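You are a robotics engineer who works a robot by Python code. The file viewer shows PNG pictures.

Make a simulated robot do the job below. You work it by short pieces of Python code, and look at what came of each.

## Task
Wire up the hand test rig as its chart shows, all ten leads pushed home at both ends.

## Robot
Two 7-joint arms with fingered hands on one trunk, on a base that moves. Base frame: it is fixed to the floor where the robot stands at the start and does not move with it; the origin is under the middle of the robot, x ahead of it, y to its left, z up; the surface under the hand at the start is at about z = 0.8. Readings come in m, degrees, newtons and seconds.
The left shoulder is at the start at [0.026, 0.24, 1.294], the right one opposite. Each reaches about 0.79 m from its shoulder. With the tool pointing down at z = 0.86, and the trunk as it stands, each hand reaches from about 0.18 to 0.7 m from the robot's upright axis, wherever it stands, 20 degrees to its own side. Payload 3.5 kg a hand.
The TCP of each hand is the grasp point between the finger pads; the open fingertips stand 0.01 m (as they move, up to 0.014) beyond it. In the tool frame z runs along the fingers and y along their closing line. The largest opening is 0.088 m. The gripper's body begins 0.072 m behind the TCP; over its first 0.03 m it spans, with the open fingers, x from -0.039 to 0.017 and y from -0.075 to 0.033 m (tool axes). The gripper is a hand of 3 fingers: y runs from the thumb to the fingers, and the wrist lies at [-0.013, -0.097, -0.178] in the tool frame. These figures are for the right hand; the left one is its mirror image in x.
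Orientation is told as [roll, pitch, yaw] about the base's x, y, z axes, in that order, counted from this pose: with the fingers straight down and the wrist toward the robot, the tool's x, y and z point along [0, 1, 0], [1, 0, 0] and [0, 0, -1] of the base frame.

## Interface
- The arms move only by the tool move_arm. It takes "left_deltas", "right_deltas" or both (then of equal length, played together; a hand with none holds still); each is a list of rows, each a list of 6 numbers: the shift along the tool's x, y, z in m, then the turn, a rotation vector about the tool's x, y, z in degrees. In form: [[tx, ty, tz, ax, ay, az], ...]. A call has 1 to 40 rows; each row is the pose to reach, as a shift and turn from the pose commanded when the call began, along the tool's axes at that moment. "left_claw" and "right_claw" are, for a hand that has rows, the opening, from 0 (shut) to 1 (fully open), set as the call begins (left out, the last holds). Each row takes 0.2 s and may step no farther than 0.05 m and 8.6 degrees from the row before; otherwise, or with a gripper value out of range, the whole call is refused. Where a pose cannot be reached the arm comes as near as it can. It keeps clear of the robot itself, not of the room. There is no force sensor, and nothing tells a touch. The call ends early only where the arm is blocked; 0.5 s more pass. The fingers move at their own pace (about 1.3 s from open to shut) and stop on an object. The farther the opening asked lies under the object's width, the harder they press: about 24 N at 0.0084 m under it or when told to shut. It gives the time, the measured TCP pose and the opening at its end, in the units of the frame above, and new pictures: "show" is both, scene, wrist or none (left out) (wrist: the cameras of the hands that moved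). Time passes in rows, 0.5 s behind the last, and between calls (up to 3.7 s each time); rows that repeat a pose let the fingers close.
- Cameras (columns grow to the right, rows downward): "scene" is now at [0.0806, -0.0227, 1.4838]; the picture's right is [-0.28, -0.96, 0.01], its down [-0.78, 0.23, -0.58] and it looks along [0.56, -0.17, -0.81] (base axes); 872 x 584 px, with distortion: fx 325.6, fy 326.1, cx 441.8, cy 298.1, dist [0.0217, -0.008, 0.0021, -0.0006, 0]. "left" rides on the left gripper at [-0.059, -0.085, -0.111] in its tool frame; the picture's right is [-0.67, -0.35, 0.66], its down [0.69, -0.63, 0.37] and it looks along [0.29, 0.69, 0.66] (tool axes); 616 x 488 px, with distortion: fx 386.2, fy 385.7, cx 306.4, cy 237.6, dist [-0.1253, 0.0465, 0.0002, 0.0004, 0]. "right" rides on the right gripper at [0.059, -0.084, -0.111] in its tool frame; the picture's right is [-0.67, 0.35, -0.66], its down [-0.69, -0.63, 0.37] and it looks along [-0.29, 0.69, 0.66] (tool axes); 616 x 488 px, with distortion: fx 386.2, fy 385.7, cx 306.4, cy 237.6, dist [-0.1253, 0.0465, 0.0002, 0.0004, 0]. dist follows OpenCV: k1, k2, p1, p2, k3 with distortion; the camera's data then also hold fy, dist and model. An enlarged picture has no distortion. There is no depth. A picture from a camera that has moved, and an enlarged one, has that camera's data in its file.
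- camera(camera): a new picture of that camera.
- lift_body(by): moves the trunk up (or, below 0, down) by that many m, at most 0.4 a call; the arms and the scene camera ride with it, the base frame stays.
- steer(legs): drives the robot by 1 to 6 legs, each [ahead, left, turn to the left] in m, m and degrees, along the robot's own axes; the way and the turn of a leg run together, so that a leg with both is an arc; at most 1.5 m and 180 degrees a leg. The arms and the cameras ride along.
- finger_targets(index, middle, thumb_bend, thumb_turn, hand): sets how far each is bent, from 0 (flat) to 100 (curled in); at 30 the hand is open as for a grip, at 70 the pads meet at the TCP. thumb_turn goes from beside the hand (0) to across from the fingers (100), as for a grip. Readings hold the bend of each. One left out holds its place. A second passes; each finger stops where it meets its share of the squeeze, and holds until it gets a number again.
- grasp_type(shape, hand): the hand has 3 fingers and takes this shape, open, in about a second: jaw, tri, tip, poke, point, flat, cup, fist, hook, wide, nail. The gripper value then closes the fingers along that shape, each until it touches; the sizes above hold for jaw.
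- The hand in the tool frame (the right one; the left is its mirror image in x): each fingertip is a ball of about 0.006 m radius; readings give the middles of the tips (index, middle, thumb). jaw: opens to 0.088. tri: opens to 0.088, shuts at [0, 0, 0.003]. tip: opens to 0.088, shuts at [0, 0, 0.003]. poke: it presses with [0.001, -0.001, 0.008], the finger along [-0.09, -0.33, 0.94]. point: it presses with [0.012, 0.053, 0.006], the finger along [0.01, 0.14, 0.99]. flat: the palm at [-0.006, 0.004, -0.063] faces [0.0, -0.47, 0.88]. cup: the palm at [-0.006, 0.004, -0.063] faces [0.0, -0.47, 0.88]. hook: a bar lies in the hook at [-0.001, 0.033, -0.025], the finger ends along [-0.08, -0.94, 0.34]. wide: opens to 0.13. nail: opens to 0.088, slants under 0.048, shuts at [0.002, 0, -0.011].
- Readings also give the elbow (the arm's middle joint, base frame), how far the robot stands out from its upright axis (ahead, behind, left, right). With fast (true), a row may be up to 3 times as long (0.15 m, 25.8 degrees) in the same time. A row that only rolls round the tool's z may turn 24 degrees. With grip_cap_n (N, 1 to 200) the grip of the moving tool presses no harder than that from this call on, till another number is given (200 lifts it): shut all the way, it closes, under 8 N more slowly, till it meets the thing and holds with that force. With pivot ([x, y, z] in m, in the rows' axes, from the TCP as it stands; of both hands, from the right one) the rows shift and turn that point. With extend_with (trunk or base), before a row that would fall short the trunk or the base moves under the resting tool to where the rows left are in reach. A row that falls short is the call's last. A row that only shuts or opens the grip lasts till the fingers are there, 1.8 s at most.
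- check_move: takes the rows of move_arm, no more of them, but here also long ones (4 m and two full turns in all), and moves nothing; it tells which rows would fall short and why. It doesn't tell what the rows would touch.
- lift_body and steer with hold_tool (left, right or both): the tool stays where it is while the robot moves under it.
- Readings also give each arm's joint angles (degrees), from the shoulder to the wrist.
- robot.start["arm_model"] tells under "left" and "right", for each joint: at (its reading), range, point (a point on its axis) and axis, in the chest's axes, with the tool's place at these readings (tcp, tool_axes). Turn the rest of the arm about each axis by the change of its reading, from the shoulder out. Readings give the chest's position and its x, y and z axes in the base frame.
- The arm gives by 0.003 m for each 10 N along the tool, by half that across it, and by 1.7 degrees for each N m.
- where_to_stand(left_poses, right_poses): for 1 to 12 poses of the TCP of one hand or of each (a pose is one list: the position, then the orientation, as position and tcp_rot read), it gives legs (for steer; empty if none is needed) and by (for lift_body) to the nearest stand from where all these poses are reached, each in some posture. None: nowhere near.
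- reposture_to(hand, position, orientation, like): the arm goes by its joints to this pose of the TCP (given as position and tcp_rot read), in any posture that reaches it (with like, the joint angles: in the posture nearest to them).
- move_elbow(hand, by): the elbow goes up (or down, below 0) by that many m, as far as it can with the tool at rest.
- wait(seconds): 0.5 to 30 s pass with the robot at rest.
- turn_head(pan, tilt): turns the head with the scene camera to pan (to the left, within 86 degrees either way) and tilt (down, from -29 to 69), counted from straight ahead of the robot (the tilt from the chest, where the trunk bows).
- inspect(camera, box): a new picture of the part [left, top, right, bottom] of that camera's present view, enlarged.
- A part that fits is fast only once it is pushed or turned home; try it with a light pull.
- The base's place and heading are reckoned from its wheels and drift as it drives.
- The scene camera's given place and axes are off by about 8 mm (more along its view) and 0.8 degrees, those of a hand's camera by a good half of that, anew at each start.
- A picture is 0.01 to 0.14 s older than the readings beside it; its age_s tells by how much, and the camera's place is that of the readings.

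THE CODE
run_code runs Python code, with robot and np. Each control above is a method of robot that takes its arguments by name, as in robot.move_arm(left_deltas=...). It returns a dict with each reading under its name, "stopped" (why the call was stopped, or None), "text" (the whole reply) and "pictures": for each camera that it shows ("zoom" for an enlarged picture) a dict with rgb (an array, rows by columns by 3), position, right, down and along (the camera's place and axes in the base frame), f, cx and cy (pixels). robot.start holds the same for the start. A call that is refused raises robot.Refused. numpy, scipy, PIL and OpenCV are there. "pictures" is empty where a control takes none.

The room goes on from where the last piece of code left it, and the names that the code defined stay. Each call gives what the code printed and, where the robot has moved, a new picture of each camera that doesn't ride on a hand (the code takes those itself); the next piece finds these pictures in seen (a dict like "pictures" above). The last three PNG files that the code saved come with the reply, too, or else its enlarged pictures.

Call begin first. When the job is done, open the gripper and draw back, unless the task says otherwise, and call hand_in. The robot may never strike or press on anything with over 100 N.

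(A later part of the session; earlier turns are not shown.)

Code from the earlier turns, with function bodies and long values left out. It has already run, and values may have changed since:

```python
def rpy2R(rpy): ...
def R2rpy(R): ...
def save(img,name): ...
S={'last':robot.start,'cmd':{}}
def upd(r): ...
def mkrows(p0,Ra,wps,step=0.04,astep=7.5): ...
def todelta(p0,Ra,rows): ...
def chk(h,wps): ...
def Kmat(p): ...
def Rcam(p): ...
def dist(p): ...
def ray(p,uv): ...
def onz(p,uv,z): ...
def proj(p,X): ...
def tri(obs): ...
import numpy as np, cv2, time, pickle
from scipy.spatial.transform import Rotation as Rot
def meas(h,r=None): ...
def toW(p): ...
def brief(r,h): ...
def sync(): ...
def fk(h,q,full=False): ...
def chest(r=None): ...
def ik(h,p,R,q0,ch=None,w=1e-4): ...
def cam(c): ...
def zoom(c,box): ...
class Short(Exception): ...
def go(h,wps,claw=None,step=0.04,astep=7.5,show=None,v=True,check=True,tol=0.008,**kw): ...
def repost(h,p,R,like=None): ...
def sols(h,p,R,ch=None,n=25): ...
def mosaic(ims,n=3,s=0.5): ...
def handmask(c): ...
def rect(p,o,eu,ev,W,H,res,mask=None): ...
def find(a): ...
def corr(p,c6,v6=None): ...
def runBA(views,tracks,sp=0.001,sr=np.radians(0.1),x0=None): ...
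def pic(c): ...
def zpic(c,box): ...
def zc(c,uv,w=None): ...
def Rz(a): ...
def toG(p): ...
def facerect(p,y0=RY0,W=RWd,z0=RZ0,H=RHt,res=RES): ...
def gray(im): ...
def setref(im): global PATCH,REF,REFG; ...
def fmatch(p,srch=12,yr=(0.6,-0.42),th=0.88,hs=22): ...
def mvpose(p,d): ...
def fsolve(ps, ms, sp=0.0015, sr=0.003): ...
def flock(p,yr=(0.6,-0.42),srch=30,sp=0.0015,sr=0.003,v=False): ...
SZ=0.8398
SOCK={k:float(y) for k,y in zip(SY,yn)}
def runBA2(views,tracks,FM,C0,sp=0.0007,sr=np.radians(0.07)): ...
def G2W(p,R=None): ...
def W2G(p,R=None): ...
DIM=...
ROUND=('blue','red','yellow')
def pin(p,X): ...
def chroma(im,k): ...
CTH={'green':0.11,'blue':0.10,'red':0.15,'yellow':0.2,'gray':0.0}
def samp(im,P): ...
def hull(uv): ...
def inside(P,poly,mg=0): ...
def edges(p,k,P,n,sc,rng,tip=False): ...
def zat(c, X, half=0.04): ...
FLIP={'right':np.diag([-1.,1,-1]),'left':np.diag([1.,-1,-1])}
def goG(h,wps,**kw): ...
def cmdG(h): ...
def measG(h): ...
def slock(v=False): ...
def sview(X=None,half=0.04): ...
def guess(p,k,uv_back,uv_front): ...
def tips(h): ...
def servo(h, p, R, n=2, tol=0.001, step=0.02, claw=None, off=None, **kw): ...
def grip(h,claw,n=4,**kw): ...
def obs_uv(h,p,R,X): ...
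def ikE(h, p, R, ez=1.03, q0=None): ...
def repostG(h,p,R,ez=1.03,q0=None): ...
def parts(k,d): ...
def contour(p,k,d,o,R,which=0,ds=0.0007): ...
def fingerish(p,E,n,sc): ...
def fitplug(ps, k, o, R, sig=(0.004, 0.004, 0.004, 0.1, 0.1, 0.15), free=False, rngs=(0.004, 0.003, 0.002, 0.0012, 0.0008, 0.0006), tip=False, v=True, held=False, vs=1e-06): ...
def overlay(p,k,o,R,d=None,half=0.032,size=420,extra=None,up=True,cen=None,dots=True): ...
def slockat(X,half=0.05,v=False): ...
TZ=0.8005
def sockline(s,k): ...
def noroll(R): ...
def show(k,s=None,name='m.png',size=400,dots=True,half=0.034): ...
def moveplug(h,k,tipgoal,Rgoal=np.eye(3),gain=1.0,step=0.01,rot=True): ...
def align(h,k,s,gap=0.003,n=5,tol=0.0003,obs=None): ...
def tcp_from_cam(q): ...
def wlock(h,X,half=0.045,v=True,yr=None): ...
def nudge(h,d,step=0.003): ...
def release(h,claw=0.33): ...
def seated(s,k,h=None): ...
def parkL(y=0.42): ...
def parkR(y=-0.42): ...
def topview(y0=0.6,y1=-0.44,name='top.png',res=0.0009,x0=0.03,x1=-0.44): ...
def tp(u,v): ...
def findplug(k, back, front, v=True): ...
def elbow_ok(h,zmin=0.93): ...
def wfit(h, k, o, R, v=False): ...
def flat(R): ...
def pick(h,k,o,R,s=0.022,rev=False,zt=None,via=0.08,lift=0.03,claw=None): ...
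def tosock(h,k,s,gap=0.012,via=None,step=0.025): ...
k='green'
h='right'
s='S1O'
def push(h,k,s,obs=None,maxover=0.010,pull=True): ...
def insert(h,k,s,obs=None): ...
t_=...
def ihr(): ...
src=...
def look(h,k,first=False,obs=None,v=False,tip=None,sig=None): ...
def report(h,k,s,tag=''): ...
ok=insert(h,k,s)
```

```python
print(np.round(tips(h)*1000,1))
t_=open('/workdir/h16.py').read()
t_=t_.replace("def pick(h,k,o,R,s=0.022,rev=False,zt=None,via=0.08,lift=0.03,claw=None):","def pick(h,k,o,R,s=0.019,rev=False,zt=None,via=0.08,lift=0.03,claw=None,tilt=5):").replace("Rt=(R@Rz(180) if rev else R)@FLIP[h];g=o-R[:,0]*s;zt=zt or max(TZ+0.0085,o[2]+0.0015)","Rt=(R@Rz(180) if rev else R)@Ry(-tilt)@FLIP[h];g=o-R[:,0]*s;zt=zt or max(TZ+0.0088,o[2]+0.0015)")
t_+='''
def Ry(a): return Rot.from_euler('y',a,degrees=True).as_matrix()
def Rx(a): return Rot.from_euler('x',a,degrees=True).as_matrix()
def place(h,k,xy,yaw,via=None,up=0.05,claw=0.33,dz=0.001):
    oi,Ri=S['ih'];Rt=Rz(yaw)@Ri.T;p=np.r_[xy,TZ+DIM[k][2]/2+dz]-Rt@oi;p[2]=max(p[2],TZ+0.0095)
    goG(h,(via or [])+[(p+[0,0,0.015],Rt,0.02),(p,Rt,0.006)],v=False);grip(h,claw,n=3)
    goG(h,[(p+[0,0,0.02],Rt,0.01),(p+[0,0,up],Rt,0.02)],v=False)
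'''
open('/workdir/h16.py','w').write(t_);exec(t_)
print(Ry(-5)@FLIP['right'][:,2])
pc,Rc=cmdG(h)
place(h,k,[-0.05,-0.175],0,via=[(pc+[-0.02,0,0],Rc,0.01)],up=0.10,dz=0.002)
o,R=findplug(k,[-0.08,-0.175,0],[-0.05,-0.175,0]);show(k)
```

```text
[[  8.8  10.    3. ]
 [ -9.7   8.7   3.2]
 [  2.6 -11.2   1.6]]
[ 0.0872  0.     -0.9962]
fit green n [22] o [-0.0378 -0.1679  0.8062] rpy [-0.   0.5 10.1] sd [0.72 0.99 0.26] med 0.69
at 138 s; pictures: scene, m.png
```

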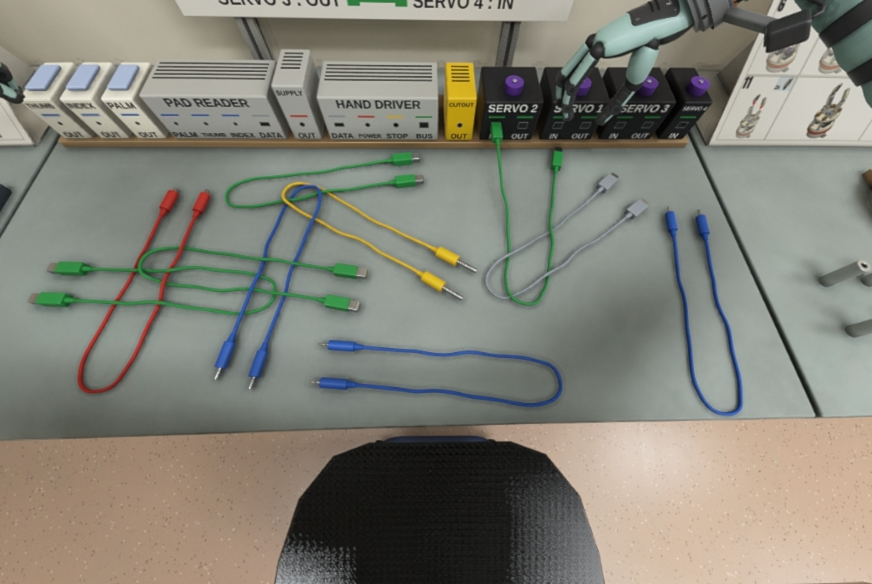

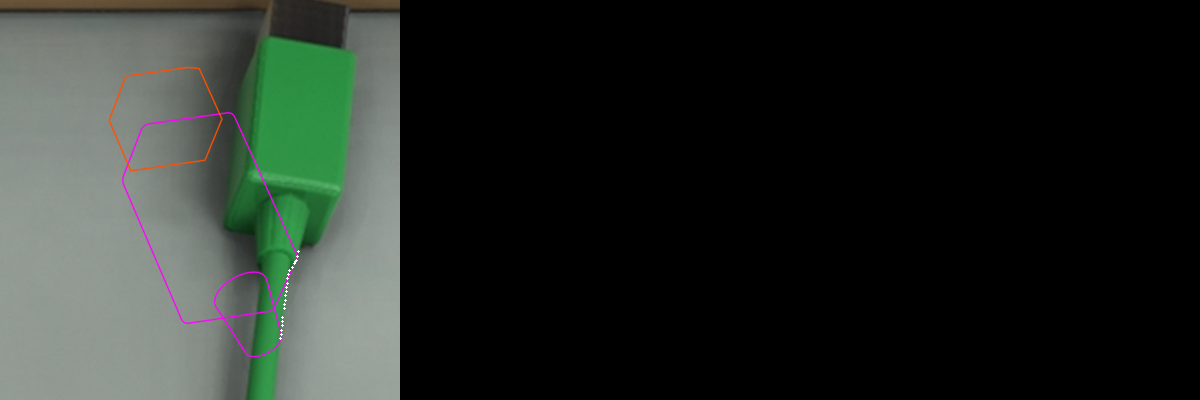

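```python
src=r'''
def findplug(k,back,front,v=True):
    a,b=np.array(back,float),np.array(front,float);dv=(b-a)[:2];c=np.r_[(a+b)[:2]/2,TZ+DIM[k][2]/2]
    slock();p=sview(c,0.055);res=0.0004;im=rect(p,c+[0.05,0.05,0],[0,-1,0],[-1,0,0],250,250,res)[0]
    m=(chroma(cv2.GaussianBlur(im,(0,0),1),k)[1]>CTH[k]).astype(np.uint8)
    m=cv2.morphologyEx(m,cv2.MORPH_OPEN,cv2.getStructuringElement(cv2.MORPH_ELLIPSE,(23,23)));n,lab,st,cen=cv2.connectedComponentsWithStats(m)
    cand=[i for i in range(1,n) if st[i,4]>900]
    yaw0=np.degrees(np.arctan2(dv[1],dv[0]));yaws=[yaw0]
    if cand:
        i=min(cand,key=lambda i:np.linalg.norm(cen[i]-125));vv,uu=np.nonzero(lab==i);P=np.c_[c[0]+0.05-vv*res,c[1]+0.05-uu*res]
        e=np.linalg.eigh(np.cov(P.T))[1][:,1];e*=np.sign(e@dv);c=np.r_[P.mean(0),c[2]];yaws.append(np.degrees(np.arctan2(e[1],e[0])))
    p=sview(c);best=None
    for y in yaws:
        R=Rz(y);o,R,d=fitplug([p],k,c+R[:,0]*0.015,R,sig=(.005,.005,1e-4,.01,.02,.2),rngs=(.006,.004,.003,.002,.0012,.0008,.0006),v=False)
        sc=S['fitq']['n'][0]/(0.2+S['fitq']['med'])
        if best is None or sc>best[0]: best=(sc,o,R)
    o,R,d=fitplug([p],k,best[1],flat(best[2]),sig=(.005,.005,1e-4,.01,.02,.2),rngs=(.0012,.0008,.0006),v=v);S['plug']=(o,R);S['ps']=[p]
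    if S['fitq']['n'][0]<70 or S['fitq']['med']>0.45: show(k);raise Short('poor plug fit')
    return o,R
'''
open('/workdir/h19.py','w').write(src);exec(src)
o,R=findplug(k,[-0.06,-0.178,0],[-0.03,-0.182,0]);show(k)
```

```text
fit green n [143] o [-0.0226 -0.1892  0.8062] rpy [ -0.1   0.5 -14.2] sd [0.15 0.07 0.11] med 0.09
at 138 s; pictures: m.png
```

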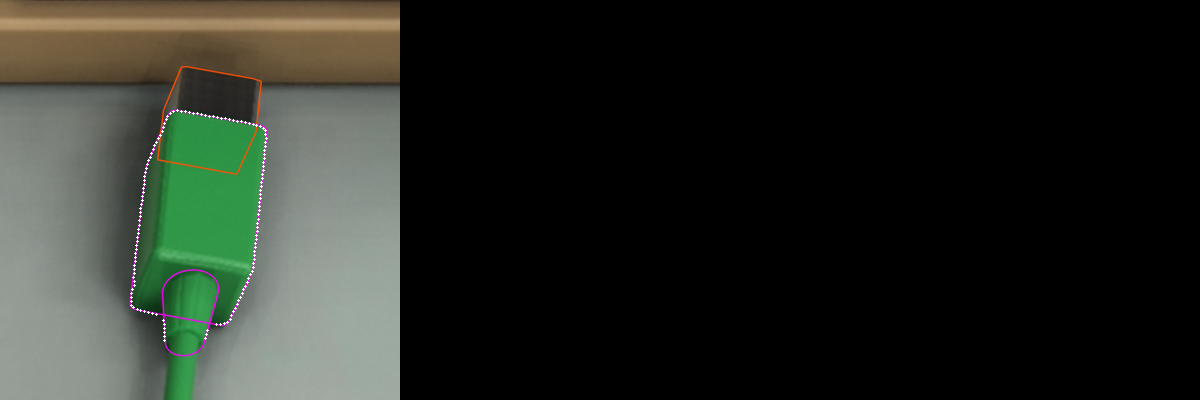

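```python
pick(h,k,o,R,lift=0,via=0.07)
pc,Rc=cmdG(h);goG(h,[(pc+[-0.008,0,0.006],Rc,0.006),(pc+[-0.015,0,0.03],Rc,0.008)],v=False)
tosock(h,k,s)
look(h,k,first=True);report(h,k,s);print(ihr(),np.round(tips(h)*1000,1).ravel())
ok=insert(h,k,s);print(ok,np.round(tips(h)*1000,1).ravel())
if ok: release(h);seated(s,k)
show(k,s)
```

```text
pick n 108 wrist-scene [ 1.  -0.3  0.2] move [  0.9   1.2 -17.8]
pick n 105 wrist-scene [0.4 0.  0.4] move [-0.8  0.6 -4.9]
grip z 0.8099 w 0.0098 0.0098 [[2.1, 11.1, 3.0], [-9.3, 10.2, 2.7], [0.9, -10.8, 2.0]]
 | tip -10.7 1.1 -3.2 | gap 22.69 | rpy -3.3 2.4 2.4 | ih -19.5 1.0 5.3 | n 78 77 lk 36 med 0.16
[-3.   7.1  2.5] [  5.3  11.3   3.2  -9.8  12.1   3.6  -1.7 -10.    1.1]
al | tip -7.8 -3.8 1.0 | gap 19.80 | rpy 1.4 -0.6 -5.2 | ih -18.5 -1.0 5.2 | n 76 79 lk 28 med 0.17
al | tip -2.6 0.9 -1.2 | gap 14.59 | rpy 0.2 -0.1 -0.6 | ih -18.5 -1.1 5.3 | n 75 76 lk 32 med 0.17
al | tip -3.5 -1.3 -0.2 | gap 15.46 | rpy 0.2 0.0 -0.6 | ih -18.4 -1.2 5.3 | n 75 75 lk 28 med 0.17
al | tip -4.3 0.1 0.2 | gap 16.34 | rpy 0.3 -0.0 -0.6 | ih -18.5 -1.1 5.3 | n 75 75 lk 33 med 0.17
in | tip 2.3 0.2 0.4 | gap 9.64 | rpy 0.1 0.3 -2.5 | ih -17.6 -1.8 5.2 | n 74 78 lk 32 med 0.17
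in over 3.5 | tip 6.9 -0.0 0.4 | gap 5.04 | rpy 0.3 1.7 -2.5 | ih -16.7 -1.8 5.6 | n 76 78 lk 23 med 0.15
in over 3.8 | tip 9.7 -0.1 0.5 | gap 2.29 | rpy 0.2 1.2 -3.1 | ih -16.3 -1.7 5.6 | n 76 83 lk 30 med 0.15
in over 4.8 | tip 11.2 -0.1 0.4 | gap 0.76 | rpy 0.1 1.7 -3.0 | ih -15.8 -1.7 5.8 | n 77 81 lk 50 med 0.15
in over 6.9 | tip 11.6 -0.0 0.3 | gap 0.40 | rpy 0.5 1.0 -1.9 | ih -15.2 -1.5 5.5 | n 78 83 lk 33 med 0.16
home? over 8.9 | tip 11.6 0.0 0.5 | gap 0.37 | rpy 0.8 0.8 -1.6 | ih -12.9 -1.0 5.4 | n 80 90 lk 50 med 0.15
pull | tip 11.3 0.0 0.4 | gap 0.65 | rpy 0.8 -0.8 -2.2 | ih -15.4 -1.2 5.2 | n 78 83 lk 37 med 0.15
True [  5.3  11.3   3.2  -8.4  10.1   4.4   2.9 -10.3   1.5]
seated S1O gap 0.49 dy dz [0.29 0.1 ] rpy [ 0.9 -0.4 -1.5] [155]
at 158 s; pictures: scene, m.png
```

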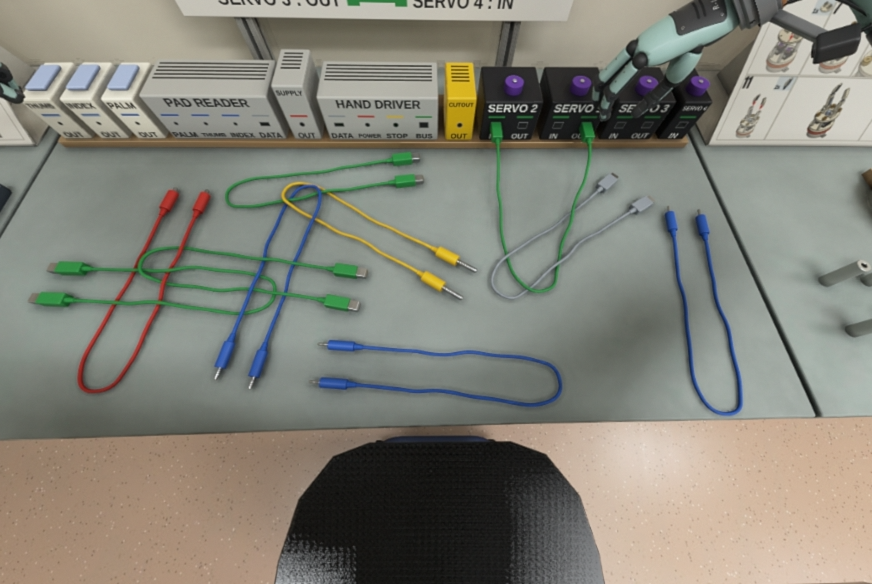

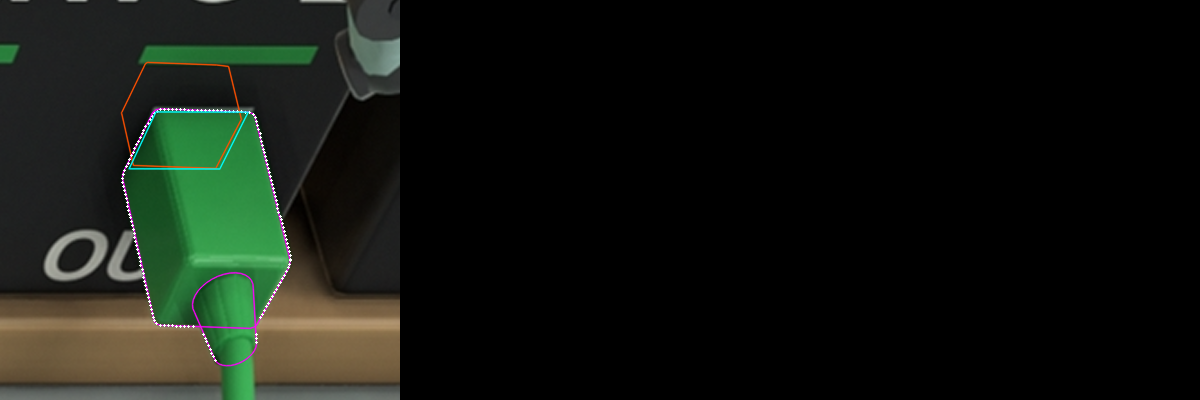

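```python
k='gray';f=sview();a,b=onz(f,(633,211),0.805),onz(f,(650,200),0.805)
o=b;R=Rz(np.degrees(np.arctan2(*(b-a)[1::-1])))
goG(h,[(o-R[:,0]*0.02+[0,0,0.075],R@Ry(-5)@FLIP[h])],claw=0.31,v=False)
slock();ps=[sview(o-R[:,0]*0.012),zat(h,o-R[:,0]*0.012)]
ims=[]
for p in ps:
    im=cv2.GaussianBlur(p['rgb'].astype(np.float32),(0,0),1.5);s_,c_=chroma(im,'gray')
    uv=pin(p,[o-R[:,0]*0.02+[0,0,0.005],o-R[:,0]*0.02+R[:,1]*0.03]);print(samp(im,uv[None]),samp(c_,uv[None]),np.median(c_))
    ims+=[p['rgb'][:488],cv2.cvtColor(np.clip((c_-np.median(c_))*4000+80,0,255).astype(np.uint8),cv2.COLOR_GRAY2RGB)[:488]]
save(mosaic(ims,2,0.6),'m.png')
```

```text
[[[150.0513 155.6322 159.4176]
  [144.4643 151.9141 144.562 ]]] [[ 0.0076 -0.0156]] -0.0148620475
[[[162.2766 158.7831 155.2983]
  [156.3149 154.604  139.8036]]] [[-0.0069 -0.0308]] -0.030051902
at 160 s; pictures: scene, m.png
```

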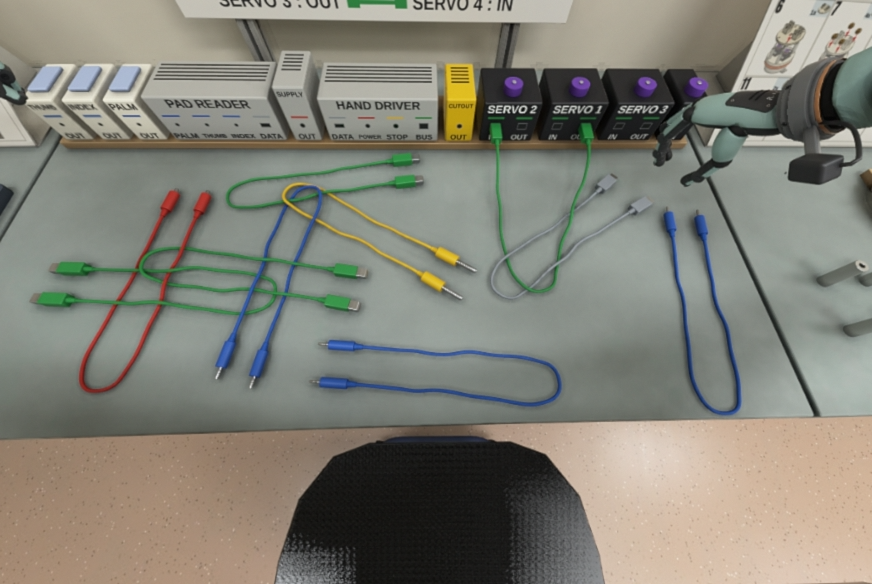

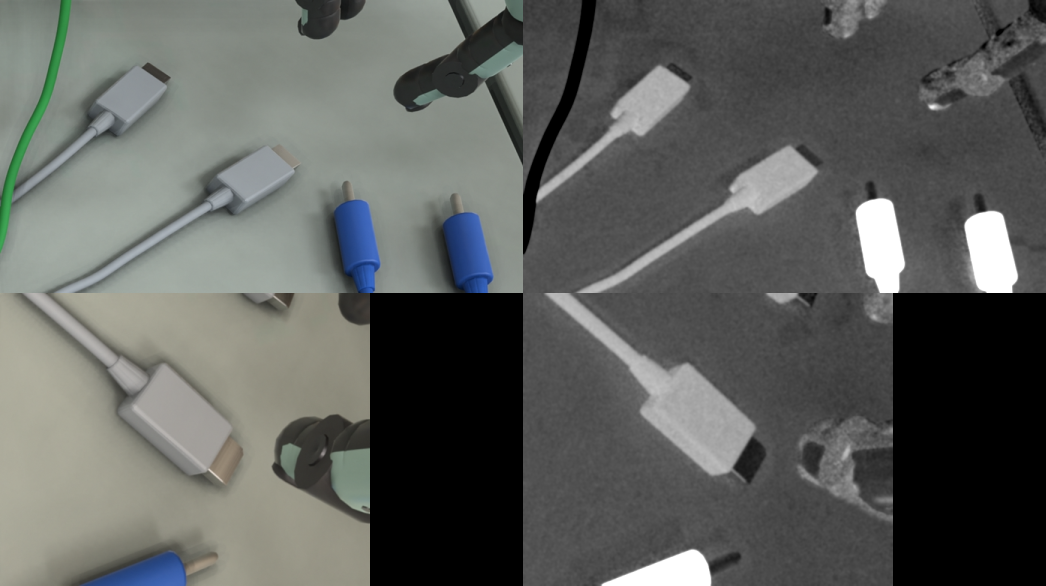

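```python
src=r'''
GTH={'scene':-0.003,'right':-0.018,'left':-0.003}
def edges(p,k,P,n,sc,rng,tip=False):
    from scipy.ndimage import correlate1d
    r=int(rng*sc)+2;w=max(2,int(0.00035*sc));t=np.arange(-r-2*w,r+2*w+1);Q=P[:,None]+t[None,:,None]*n[:,None]
    if 'ch'+k not in p:
        im=cv2.GaussianBlur(p['rgb'].astype(np.float32),(0,0),1.3 if k=='gray' else 1.0);s,c=chroma(im,k)
        if k=='gray': s=np.clip(c-GTH[p['cam']],-0.015,0.012)*450
        p['ch'+k]=(s,c,im)
    s,c,im=p['ch'+k];ker=np.r_[np.ones(w),0,-np.ones(w)]/w
    if tip: g=np.linalg.norm(correlate1d(samp(im,Q),ker,axis=1),axis=2);ok=g>18
    else:
        g=correlate1d(samp(s,Q),ker,axis=1);cc=samp(c,Q);th=GTH[p['cam']] if k=='gray' else CTH[k]
        ok=(np.roll(cc,2*w,1)>th)&(np.roll(cc,-2*w,1)<th)&(g>(2 if k=='gray' else 8))
    ok&=(g>=np.roll(g,1,1))&(g>=np.roll(g,-1,1))&(abs(t)<=r)
    sco=np.where(ok,g*np.exp(-0.5*(t/(0.7*r))**2),0);j=sco.argmax(1);ii=np.arange(len(P));good=sco[ii,j]>0;j=np.clip(j,1,len(t)-2)
    a,b,c_=g[ii,j-1],g[ii,j],g[ii,j+1];dt=np.clip(0.5*(a-c_)/np.minimum(a-2*b+c_,-1e-6),-.5,.5)
    return P+(t[j]+dt)[:,None]*n,good
CTH['gray']=-0.003
def sizeplug(h,k,o,R):
    X=o-R[:,0]*0.012;slock();ps=[sview(X),wlock(h,X)]
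    o,R,d=fitplug(ps,k,o,R,sig=(.002,.002,.001,.01,.01,.05),free=True,tip=True,vs=0.0007);save(mosaic([overlay(p,k,o,R,d) for p in ps],2,1),'m.png');return o,R,d
'''
open('/workdir/h20.py','w').write(src);exec(src)
o,R=findplug(k,a,b);_=sizeplug(h,k,o,R)
```

```text
fit gray n [163] o [-0.1171 -0.3096  0.8055] rpy [ -0.4   2.1 -58.3] sd [0.13 0.08 0.11] med 0.39  
wlock right 77 [ 0.1  2.3  0.5 -1.5  1.1 -2.2] res 0.04 tcp shift [-0.   1.9  0.4]
fit gray n [175, 177] o [-0.1165 -0.3094  0.8055] rpy [ -0.3   1.3 -58. ] sd [0.69 0.48 0.69] med 0.23 dims [29.77 16.73  9.8   8.82 11.21  5.87  4.02  2.79 10.  ] voff [ 0.1  0.  -0.1 -0.1]
at 160 s; pictures: m.png
```

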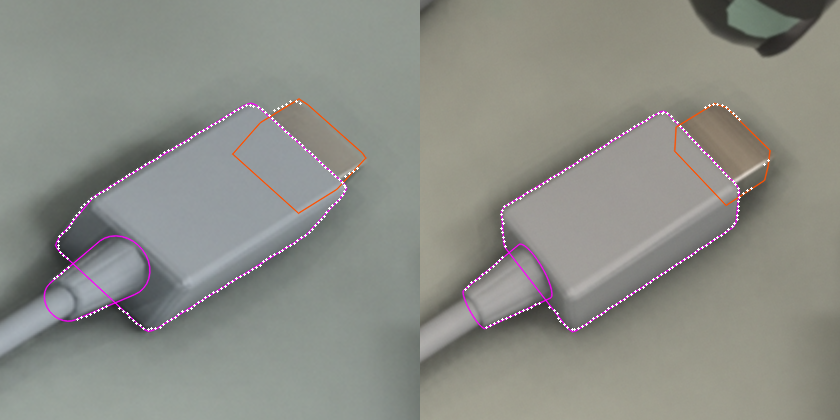

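```python
DIM['gray']=[0.0298,0.0167,0.0098,0.0095,0.012,0.0045]
pick(h,k,o,R,s=0.017,tilt=0,via=0.06,claw=0.33)
pc,Rc=cmdG(h)
goG(h,[([-0.16,-0.26,0.92],Rc,0.02),([-0.2,-0.2,1.0],rpy2R([0,0,45]),0.02)])
ims=[pic('scene')['rgb']]
goG(h,[([-0.2,-0.18,1.10],rpy2R([0,-20,50]),0.02)])
save(mosaic(ims+[pic('right')['rgb']],2,0.6),'m.png')
```

```text
pick n 123 wrist-scene [ 0.4 -0.4  0. ] move [  0.9   2.3 -17.4]
pick n 109 wrist-scene [ 1.8 -1.4 -0.3] move [ 0.3 -0.5 -6.1]
grip z 0.8093 w 0.013 0.0102 [[9.5, 8.3, 1.9], [-9.3, 12.7, 2.8], [-2.5, -11.8, 2.8]]
t=170 right p=[ 0.534  -0.2019  1.001 ] rpy=[-0.2  0.  46. ] w=0.011 J=[79.2, 91.4, -32.1, 126.6, 127.4, -82.6, 39.1] stop=None elb [ 0.32 -0.51  1.1 ] err mm [1.6 0.2 0.2]
t=172 right p=[ 0.534  -0.1819  1.1006] rpy=[  0.  -20.1  51. ] w=0.007 J=[75.4, 96.1, -17.9, 123.5, 132.6, -67.2, 26.7] stop=None elb [ 0.29 -0.51  1.11] err mm [ 2.   0.3 -0.2]
at 173 s; pictures: scene, m.png
```

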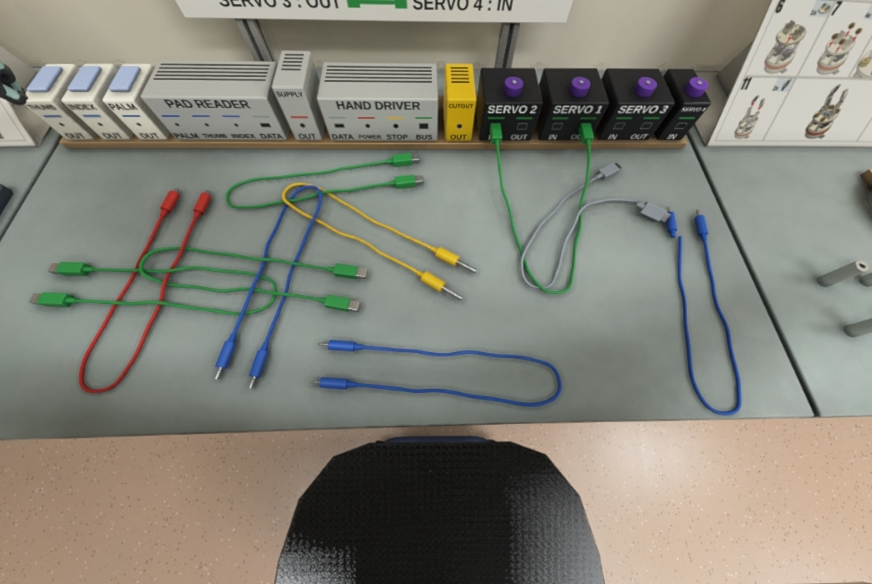

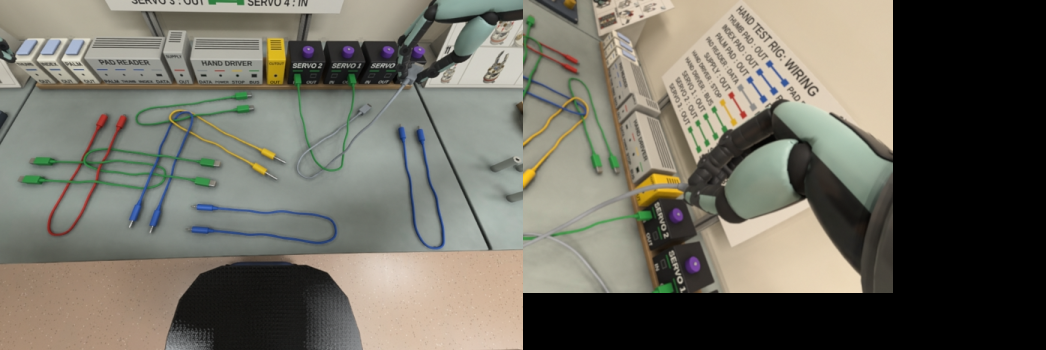

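```python
r=upd(robot.wait(seconds=2));print(r['right_gripper_width'],np.round(tips(h)*1000,1).ravel())
topview(0.0,-0.44,res=0.0005,x1=-0.33);
```

```text
0.0 [ 5.1 -0.9  2.5 -6.2  4.3  3.2 -0.5  1.9  0.2]
at 175 s; pictures: scene, top.png
```

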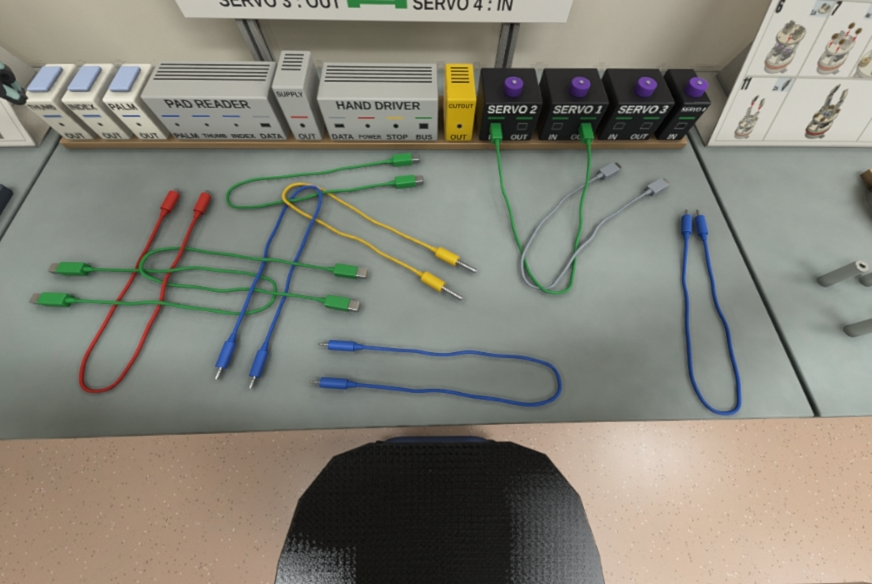

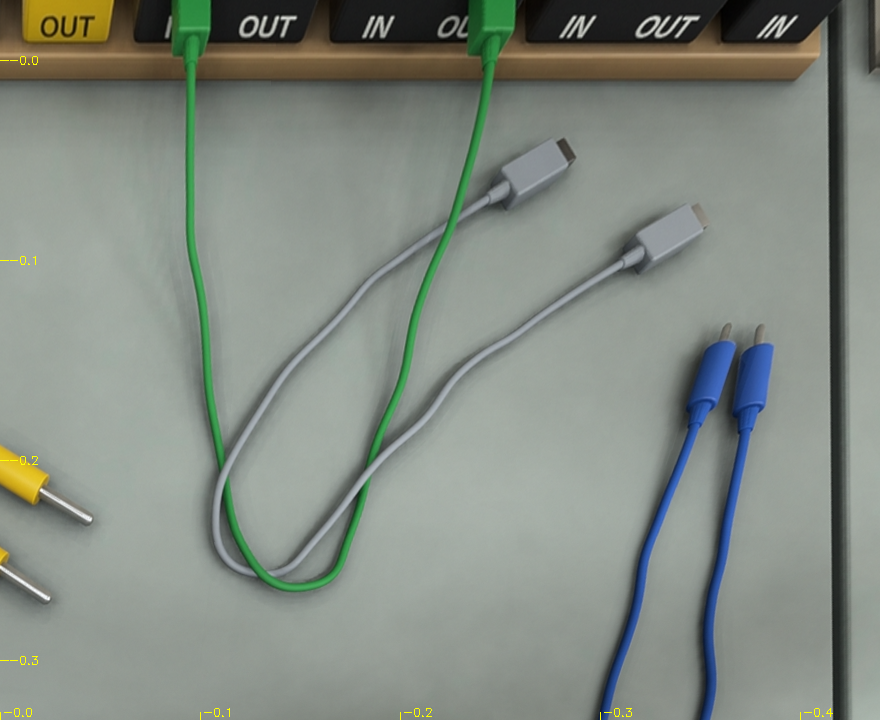

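```python
t_=open('/workdir/h16.py').read()
t_=t_.replace("claw=None,tilt=5):","claw=None,tilt=5,under=0.005):").replace("r=grip(h,0);","r=grip(h,max(0,(DIM[k][1]-under)/0.089),n=6);")
open('/workdir/h16.py','w').write(t_);exec(t_);exec(open('/workdir/h19.py').read())
src=r'''
def ihr(h): return np.round(Rot.from_matrix(FLIP[h]@S['ih'][1]).as_euler('xyz',degrees=True),1)
def peek(h,k,tag='',scene=True):
    # in-hand pose away from the face
    oi,Ri=S['ih'];pm,Rm=measG(h);X=pm+Rm@(oi-Ri[:,0]*0.015);p=zat(h,X,0.04);pt,Rt=tcp_from_cam(p);ps=[p]
    if scene: ps.append(sview(X))
    o,R,d=fitplug(ps,k,pt+Rt@oi,Rt@Ri,sig=(.003,.002,.002,.1,.1,.15),held=True,vs=0.0007,v=False)
    S['ih']=(Rt.T@(o+p['voff']-pt),Rt.T@R);S['plug']=(o,R);S['ps']=ps
    print(tag,'ih',np.round(S['ih'][0]*1000,1),ihr(h),'n',S['fitq']['n'],'med %.2f'%S['fitq']['med'],'w',S['last'][h+'_gripper_width'],np.round(tips(h)*1000,1).ravel())
'''
open('/workdir/h21.py','w').write(src);exec(src)
grip(h,0.33)
o,R=findplug(k,tp(640,255),tp(697,222))
goG(h,[([-0.14,-0.28,0.97],rpy2R([0,0,35]))],v=False)
pick(h,k,o,R,s=0.017,tilt=0,via=0.06,claw=0.33,lift=0);peek(h,k,'table')
nudge(h,[0,0,0.02],0.007);peek(h,k,'up')
for i in range(3): upd(robot.wait(seconds=3));peek(h,k,'wait')
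show(k)
```

```text
fit gray n [169] o [-0.0818 -0.3442  0.8054] rpy [ -0.2   1.1 -59.1] sd [0.14 0.07 0.1 ] med 0.22  
pick n 120 wrist-scene [ 2.  -0.1 -0.8] move [ -0.1   0.6 -16.2]
pick n 119 wrist-scene [ 1.9 -0.2 -0.1] move [ 1.3  0.3 -6.6]
grip z 0.8091 w 0.0139 0.0139 [[5.0, 11.1, 3.7], [-9.5, 11.7, 3.2], [0.7, -13.7, 2.5]]
table ih [-16.2  -1.1   3.8] [-0.2  1.4  0.8] n [77, 104] med 0.27 w 0.0139 [  5.   11.1   3.7  -9.5  11.7   3.2   0.7 -13.7   2.5]
up ih [-16.5  -0.8   4. ] [-0.4  0.4  0.8] n [85, 107] med 0.30 w 0.0142 [  5.   11.1   3.7  -9.5  11.7   3.2   0.7 -13.7   2.5]
wait ih [-16.5  -0.6   4.4] [-1.2  0.2  1.2] n [78, 107] med 0.23 w 0.0125 [  5.   11.1   3.7  -9.5  11.7   3.2   0.7 -13.7   2.5]
wait ih [-16.4  -0.6   4.5] [-0.8  1.2  1.7] n [85, 115] med 0.33 w 0.0142 [  5.4  10.8   2.   -9.5  11.7   3.2   0.7 -13.7   2.5]
wait ih [-16.5  -1.6   4.6] [-1.1  1.2  1.3] n [84, 124] med 0.23 w 0.0139 [  4.9  11.3   3.3 -10.   12.7   3.2  -0.2 -14.8   2.3]
at 195 s; pictures: scene, m.png
```

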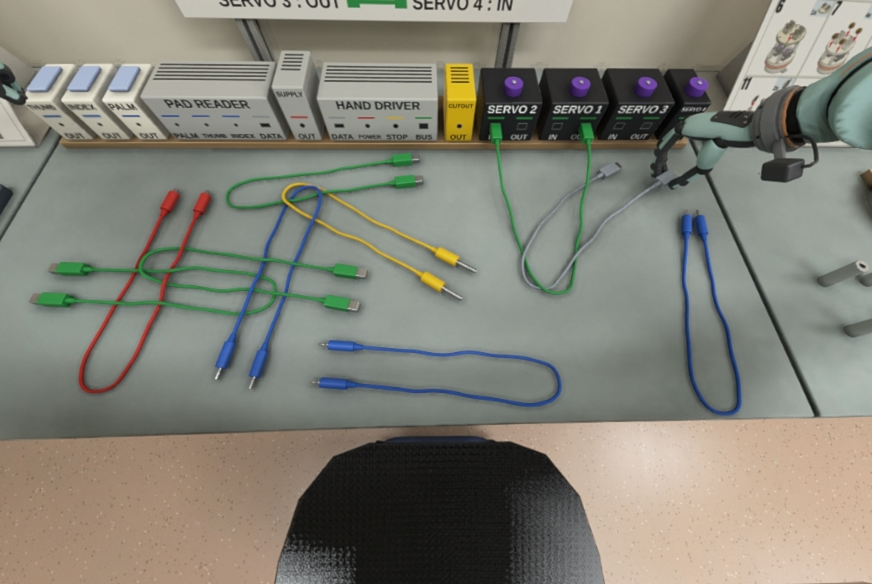

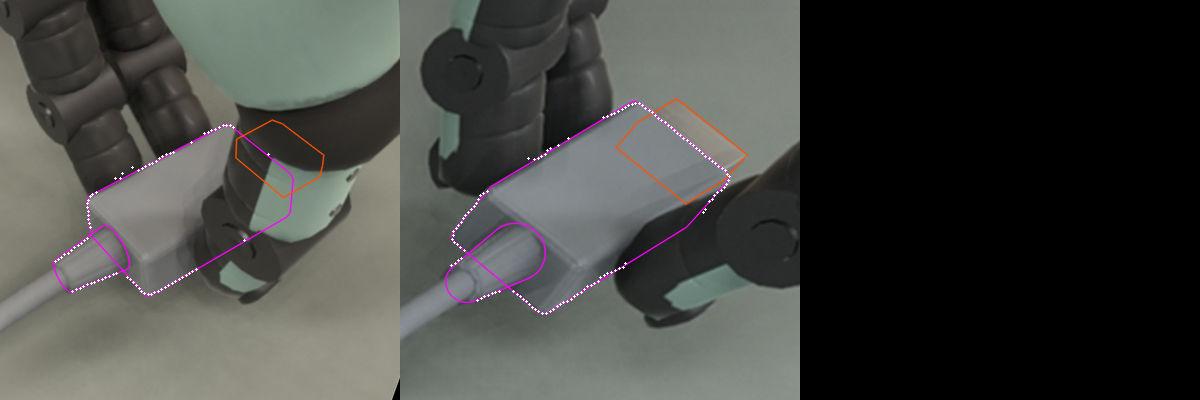

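```python
def PR(h,yaw,pitch=0,roll=0): return Rz(yaw)@Ry(-pitch)@Rx(roll)@FLIP[h]
goG(h,[([-0.13,-0.31,0.92],PR(h,-55,15),0.025),([-0.18,-0.26,1.02],PR(h,-40,30),0.025)]);peek(h,k,'a',scene=False)
ims=[pic('scene')['rgb'][:440,300:]]
goG(h,[([-0.2,-0.24,1.12],PR(h,-25,45),0.025)]);peek(h,k,'b',scene=False)
save(mosaic(ims+[pic('right')['rgb']],2,0.7),'m.png')
```

```text
t=197 right p=[ 0.5537 -0.2612  1.0222] rpy=[-30.    0.   50.9] w=0.0119 J=[72.0, 100.8, -23.7, 133.7, 110.6, -79.9, 25.4] stop=None elb [ 0.27 -0.52  1.11] err mm [0.4 0.7 1.4]
a ih [-17.4  -0.3   4.8] [-3.2  2.6  4. ] n [50] med 0.39 w 0.0119 [  4.9  11.3   3.3  -9.1  11.8   3.3  -0.3 -13.8   3.2]
t=199 right p=[ 0.5354 -0.2425  1.1235] rpy=[-45.1   0.1  65.9] w=0.0127 J=[83.5, 99.7, -16.1, 131.0, 121.4, -86.1, 9.9] stop=None elb [ 0.28 -0.51  1.13] err mm [ 2.4 -0.3  2.7]
b ih [-18.   -0.2   4.9] [-3.4  3.8  5.6] n [32] med 0.49 w 0.0127 [  5.3  12.9   4.1  -9.7  11.1   2.7   0.3 -14.7   3.4]
at 199 s; pictures: scene, m.png
```

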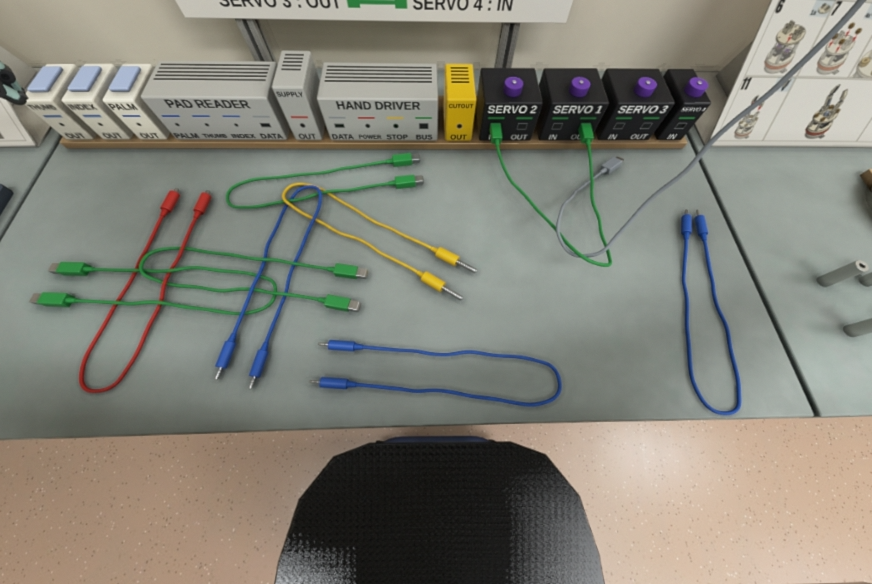

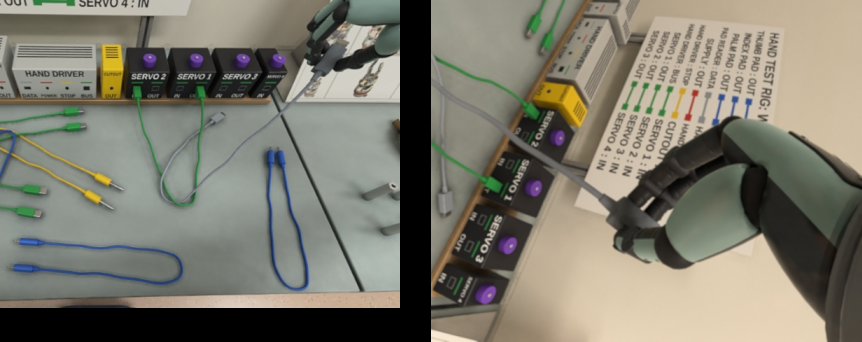

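```python
def lift(by,**kw):
    r=upd(robot.lift_body(by=by,**kw));sync()
    if r['stopped']: print('lift:',r['stopped'])
    return r
def sz(X,half=0.2): return zat('scene',X,half)['rgb']
ims=[]
for i in range(2):
    r=lift(0.08);print(measG(h)[0],r['right_gripper_width'],np.round(tips(h)*1000,1).ravel());ims.append(sz([-0.15,-0.2,0.9],0.17))
save(mosaic(ims,2,0.7),'m.png')
```

```text
[-0.1988 -0.2408  1.198 ] 0.0126 [  5.3  12.9   4.1 -10.4  11.4   4.2   0.3 -14.7   3.4]
[-0.199  -0.2403  1.279 ] 0.0126 [  5.3  12.9   4.1 -10.4  11.4   4.2   0.3 -14.7   3.4]
at 203 s; pictures: scene, m.png
```

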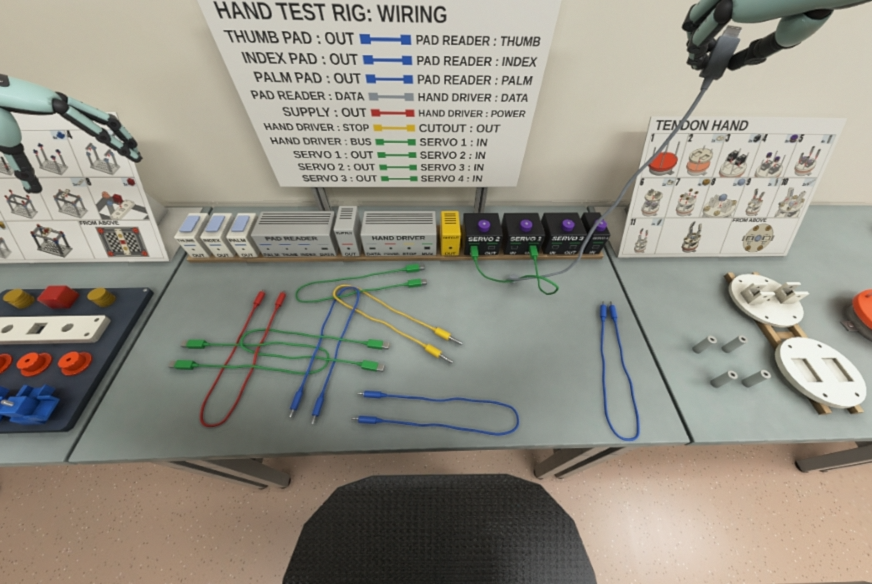

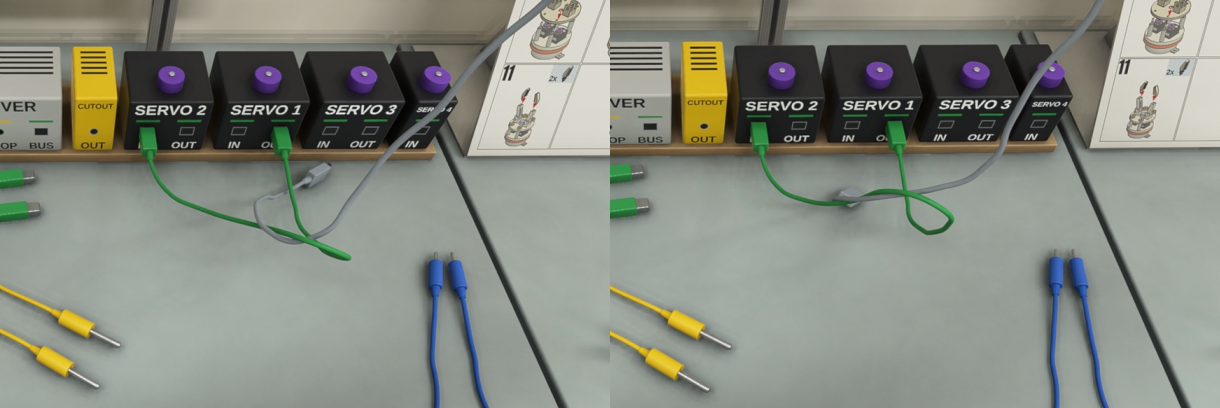

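```python
ims=[]
for i in range(3):
    r=lift(0.05);print(measG(h)[0],r['right_gripper_width'],np.round(tips(h)*1000,1).ravel());ims.append(sz([-0.15,-0.2,0.93],0.17)[:,150:750])
save(mosaic(ims,3,0.65),'m.png')
```

```text
[-0.1991 -0.2412  1.3292] 0.0126 [  5.3  12.9   4.1 -10.4  11.4   4.2   0.3 -14.7   3.4]
[-0.1981 -0.2405  1.3787] 0.0127 [  5.3  12.9   4.1 -10.4  11.4   4.2   0.3 -14.7   3.4]
[-0.1993 -0.2407  1.4289] 0.0127 [  5.3  12.9   4.1 -10.4  11.4   4.2   0.3 -14.7   3.4]
at 210 s; pictures: scene, m.png
```

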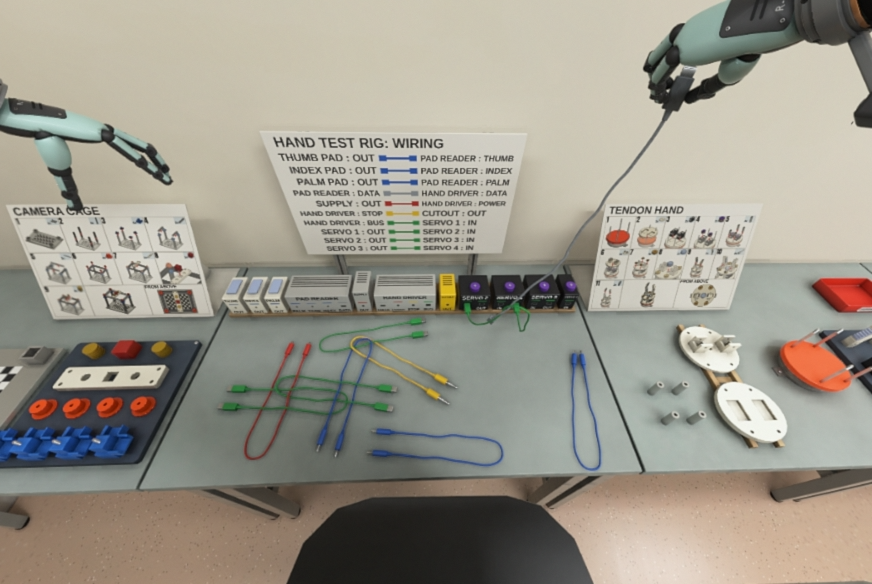

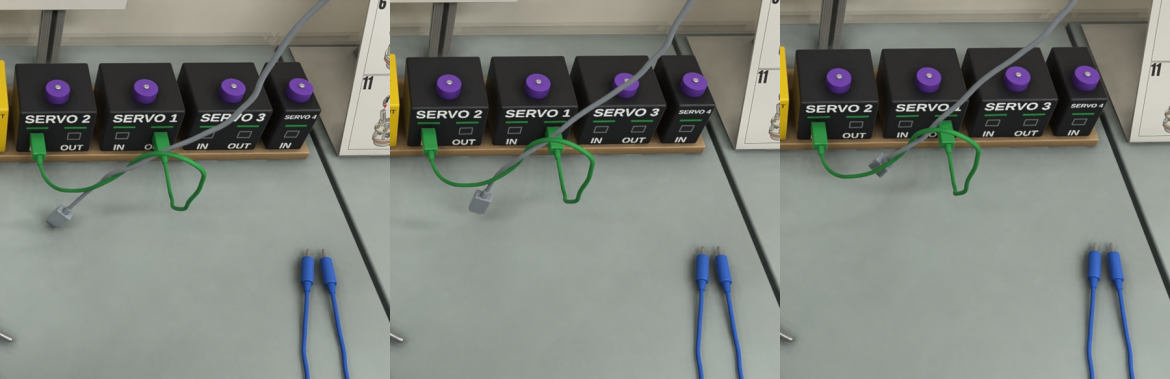

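```python
ims=[]
for i in range(3):
    nudge(h,[0,0,0.045],0.015);r=upd(robot.wait(seconds=0.5));print(measG(h)[0],r['right_gripper_width'],np.round(tips(h)*1000,1).ravel());ims.append(sz([-0.15,-0.2,0.96],0.17)[:,150:750])
save(mosaic(ims,3,0.65),'m.png')
```

```text
[-0.1999 -0.2401  1.4748] 0.0137 [  4.8  10.5   2.9  -8.5  11.7   3.8  -0.5 -14.    2. ]
[-0.1986 -0.2392  1.5199] 0.0107 [  5.4   8.7   3.5  -9.8  11.7   3.3  -0.5 -13.2   2.2]
[-0.2015 -0.2412  1.5646] 0.0108 [  5.    9.9   2.8 -10.   12.    4.3   0.2 -14.7   2.9]
at 223 s; pictures: scene, m.png
```

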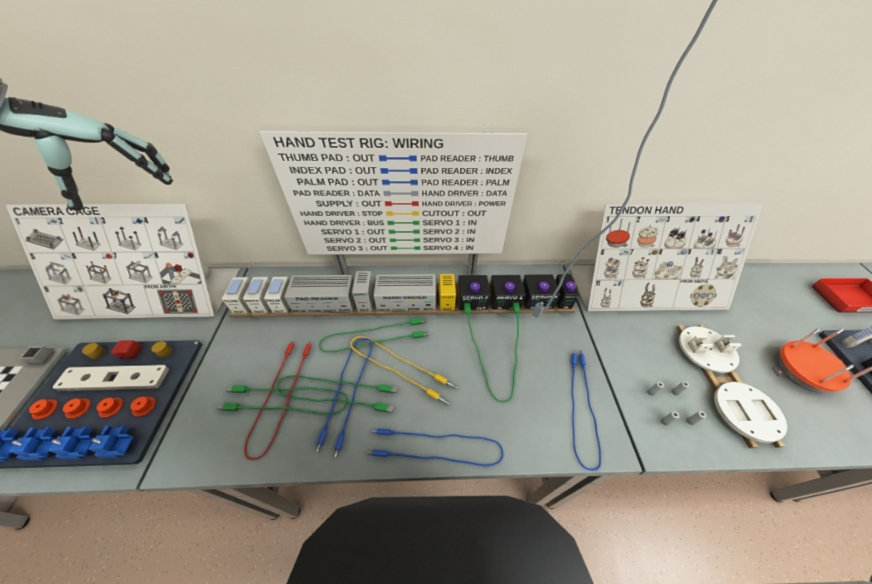

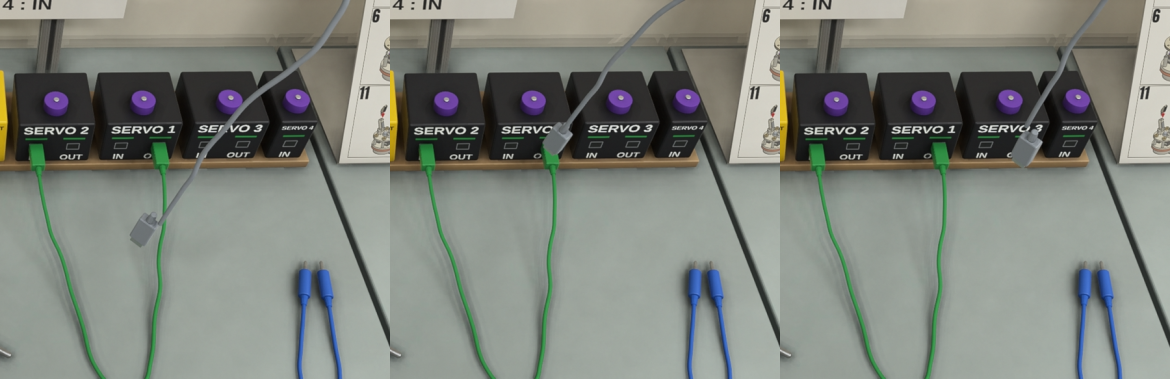

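```python
peek(h,k,'hang',scene=False);im0=overlay(S['ps'][0],k,*S['plug'],size=400)
goG(h,[([-0.25,-0.24,1.52],PR(h,-45,45),0.012)]);r=lift(-0.06);upd(robot.wait(seconds=2))
ims=[]
for i in range(2): upd(robot.wait(seconds=0.4));ims.append(sz([-0.25,-0.2,0.9],0.17)[:,150:750])
print(measG(h)[0],S['last']['trunk travel left (down, up)'])
save(mosaic([im0]+ims,3,0.65),'m.png')
```

```text
hang ih [-16.    1.8   2.8] [ 3.1 -7.3 13.7] n [42] med 0.63 w 0.0108 [  5.    9.9   2.8 -10.   12.    4.3   0.2 -14.7   2.9]
t=231 right p=[ 0.4843 -0.2409  1.5225] rpy=[-44.9   0.1  46.1] w=0.0108 J=[106.5, 82.3, -50.4, 117.7, 119.8, -109.4, 35.6] stop=None elb [ 0.24 -0.47  1.52] err mm [1.3 2.1 1.7]
Traceback (most recent call last):
  File "code61", line 5, in <module>
    for i in range(2): upd(robot.wait(seconds=0.4));ims.append(sz([-0.25,-0.2,0.9],0.17)[:,150:750])
                           ~~~~~~~~~~^^^^^^^^^^^^^
Refused: 0.4 is not a number from 0.5 to 30
at 236 s; pictures: scene, 1221_zoom.png
```

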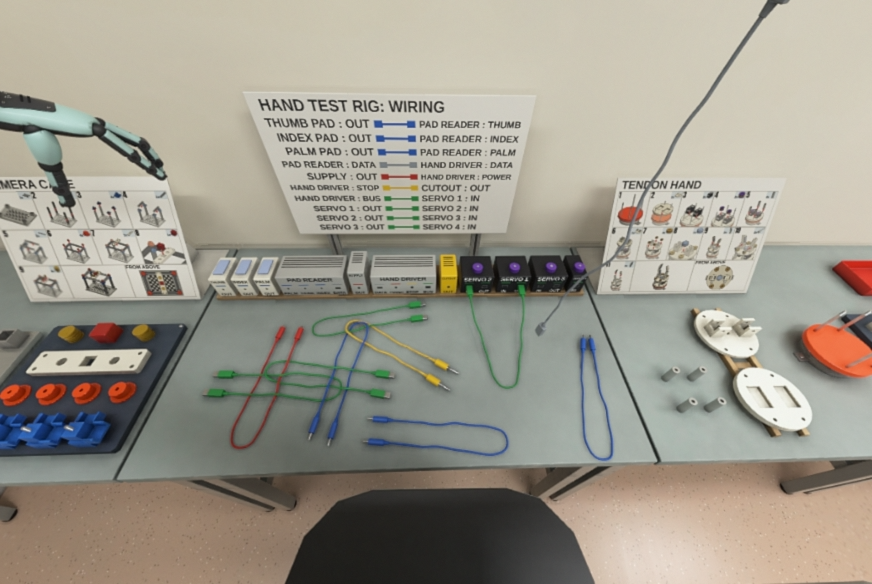

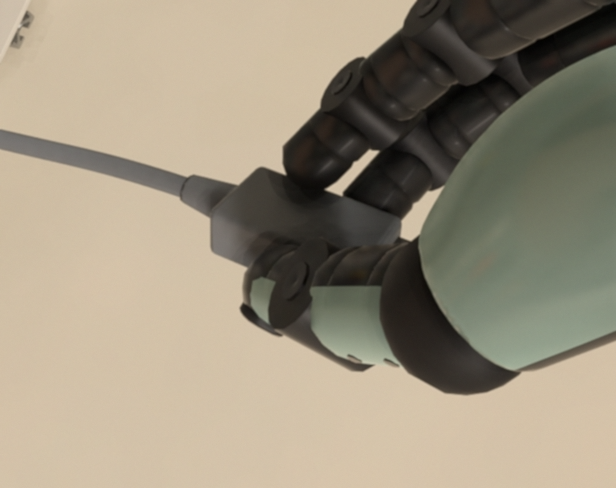

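```python
pc,Rc=cmdG(h)
goG(h,[([-0.315,-0.24,1.43],PR(h,-50,45),0.015),([-0.31,-0.24,1.34],PR(h,-55,45),0.015)])
save(sz([-0.3,-0.2,0.85],0.2),'m.png')
```

```text
Traceback (most recent call last):
  File "code62", line 3, in <module>
    goG(h,[([-0.315,-0.24,1.43],PR(h,-50,45),0.015),([-0.31,-0.24,1.34],PR(h,-55,45),0.015)])
    ~~~^^^^^^^^^^^^^^^^^^^^^^^^^^^^^^^^^^^^^^^^^^^^^^^^^^^^^^^^^^^^^^^^^^^^^^^^^^^^^^^^^^^^^^
Short: CHECK: right hand would fall short: row 12 (row 12: joint 4, 6 at its end (1 is at the shoulder); short by 0.008 m and 0.0 degrees; another posture of the arm reaches the last pose; with extend_with the robot looks for a place from which the rows are in reach)
at 240 s; pictures: scene
```

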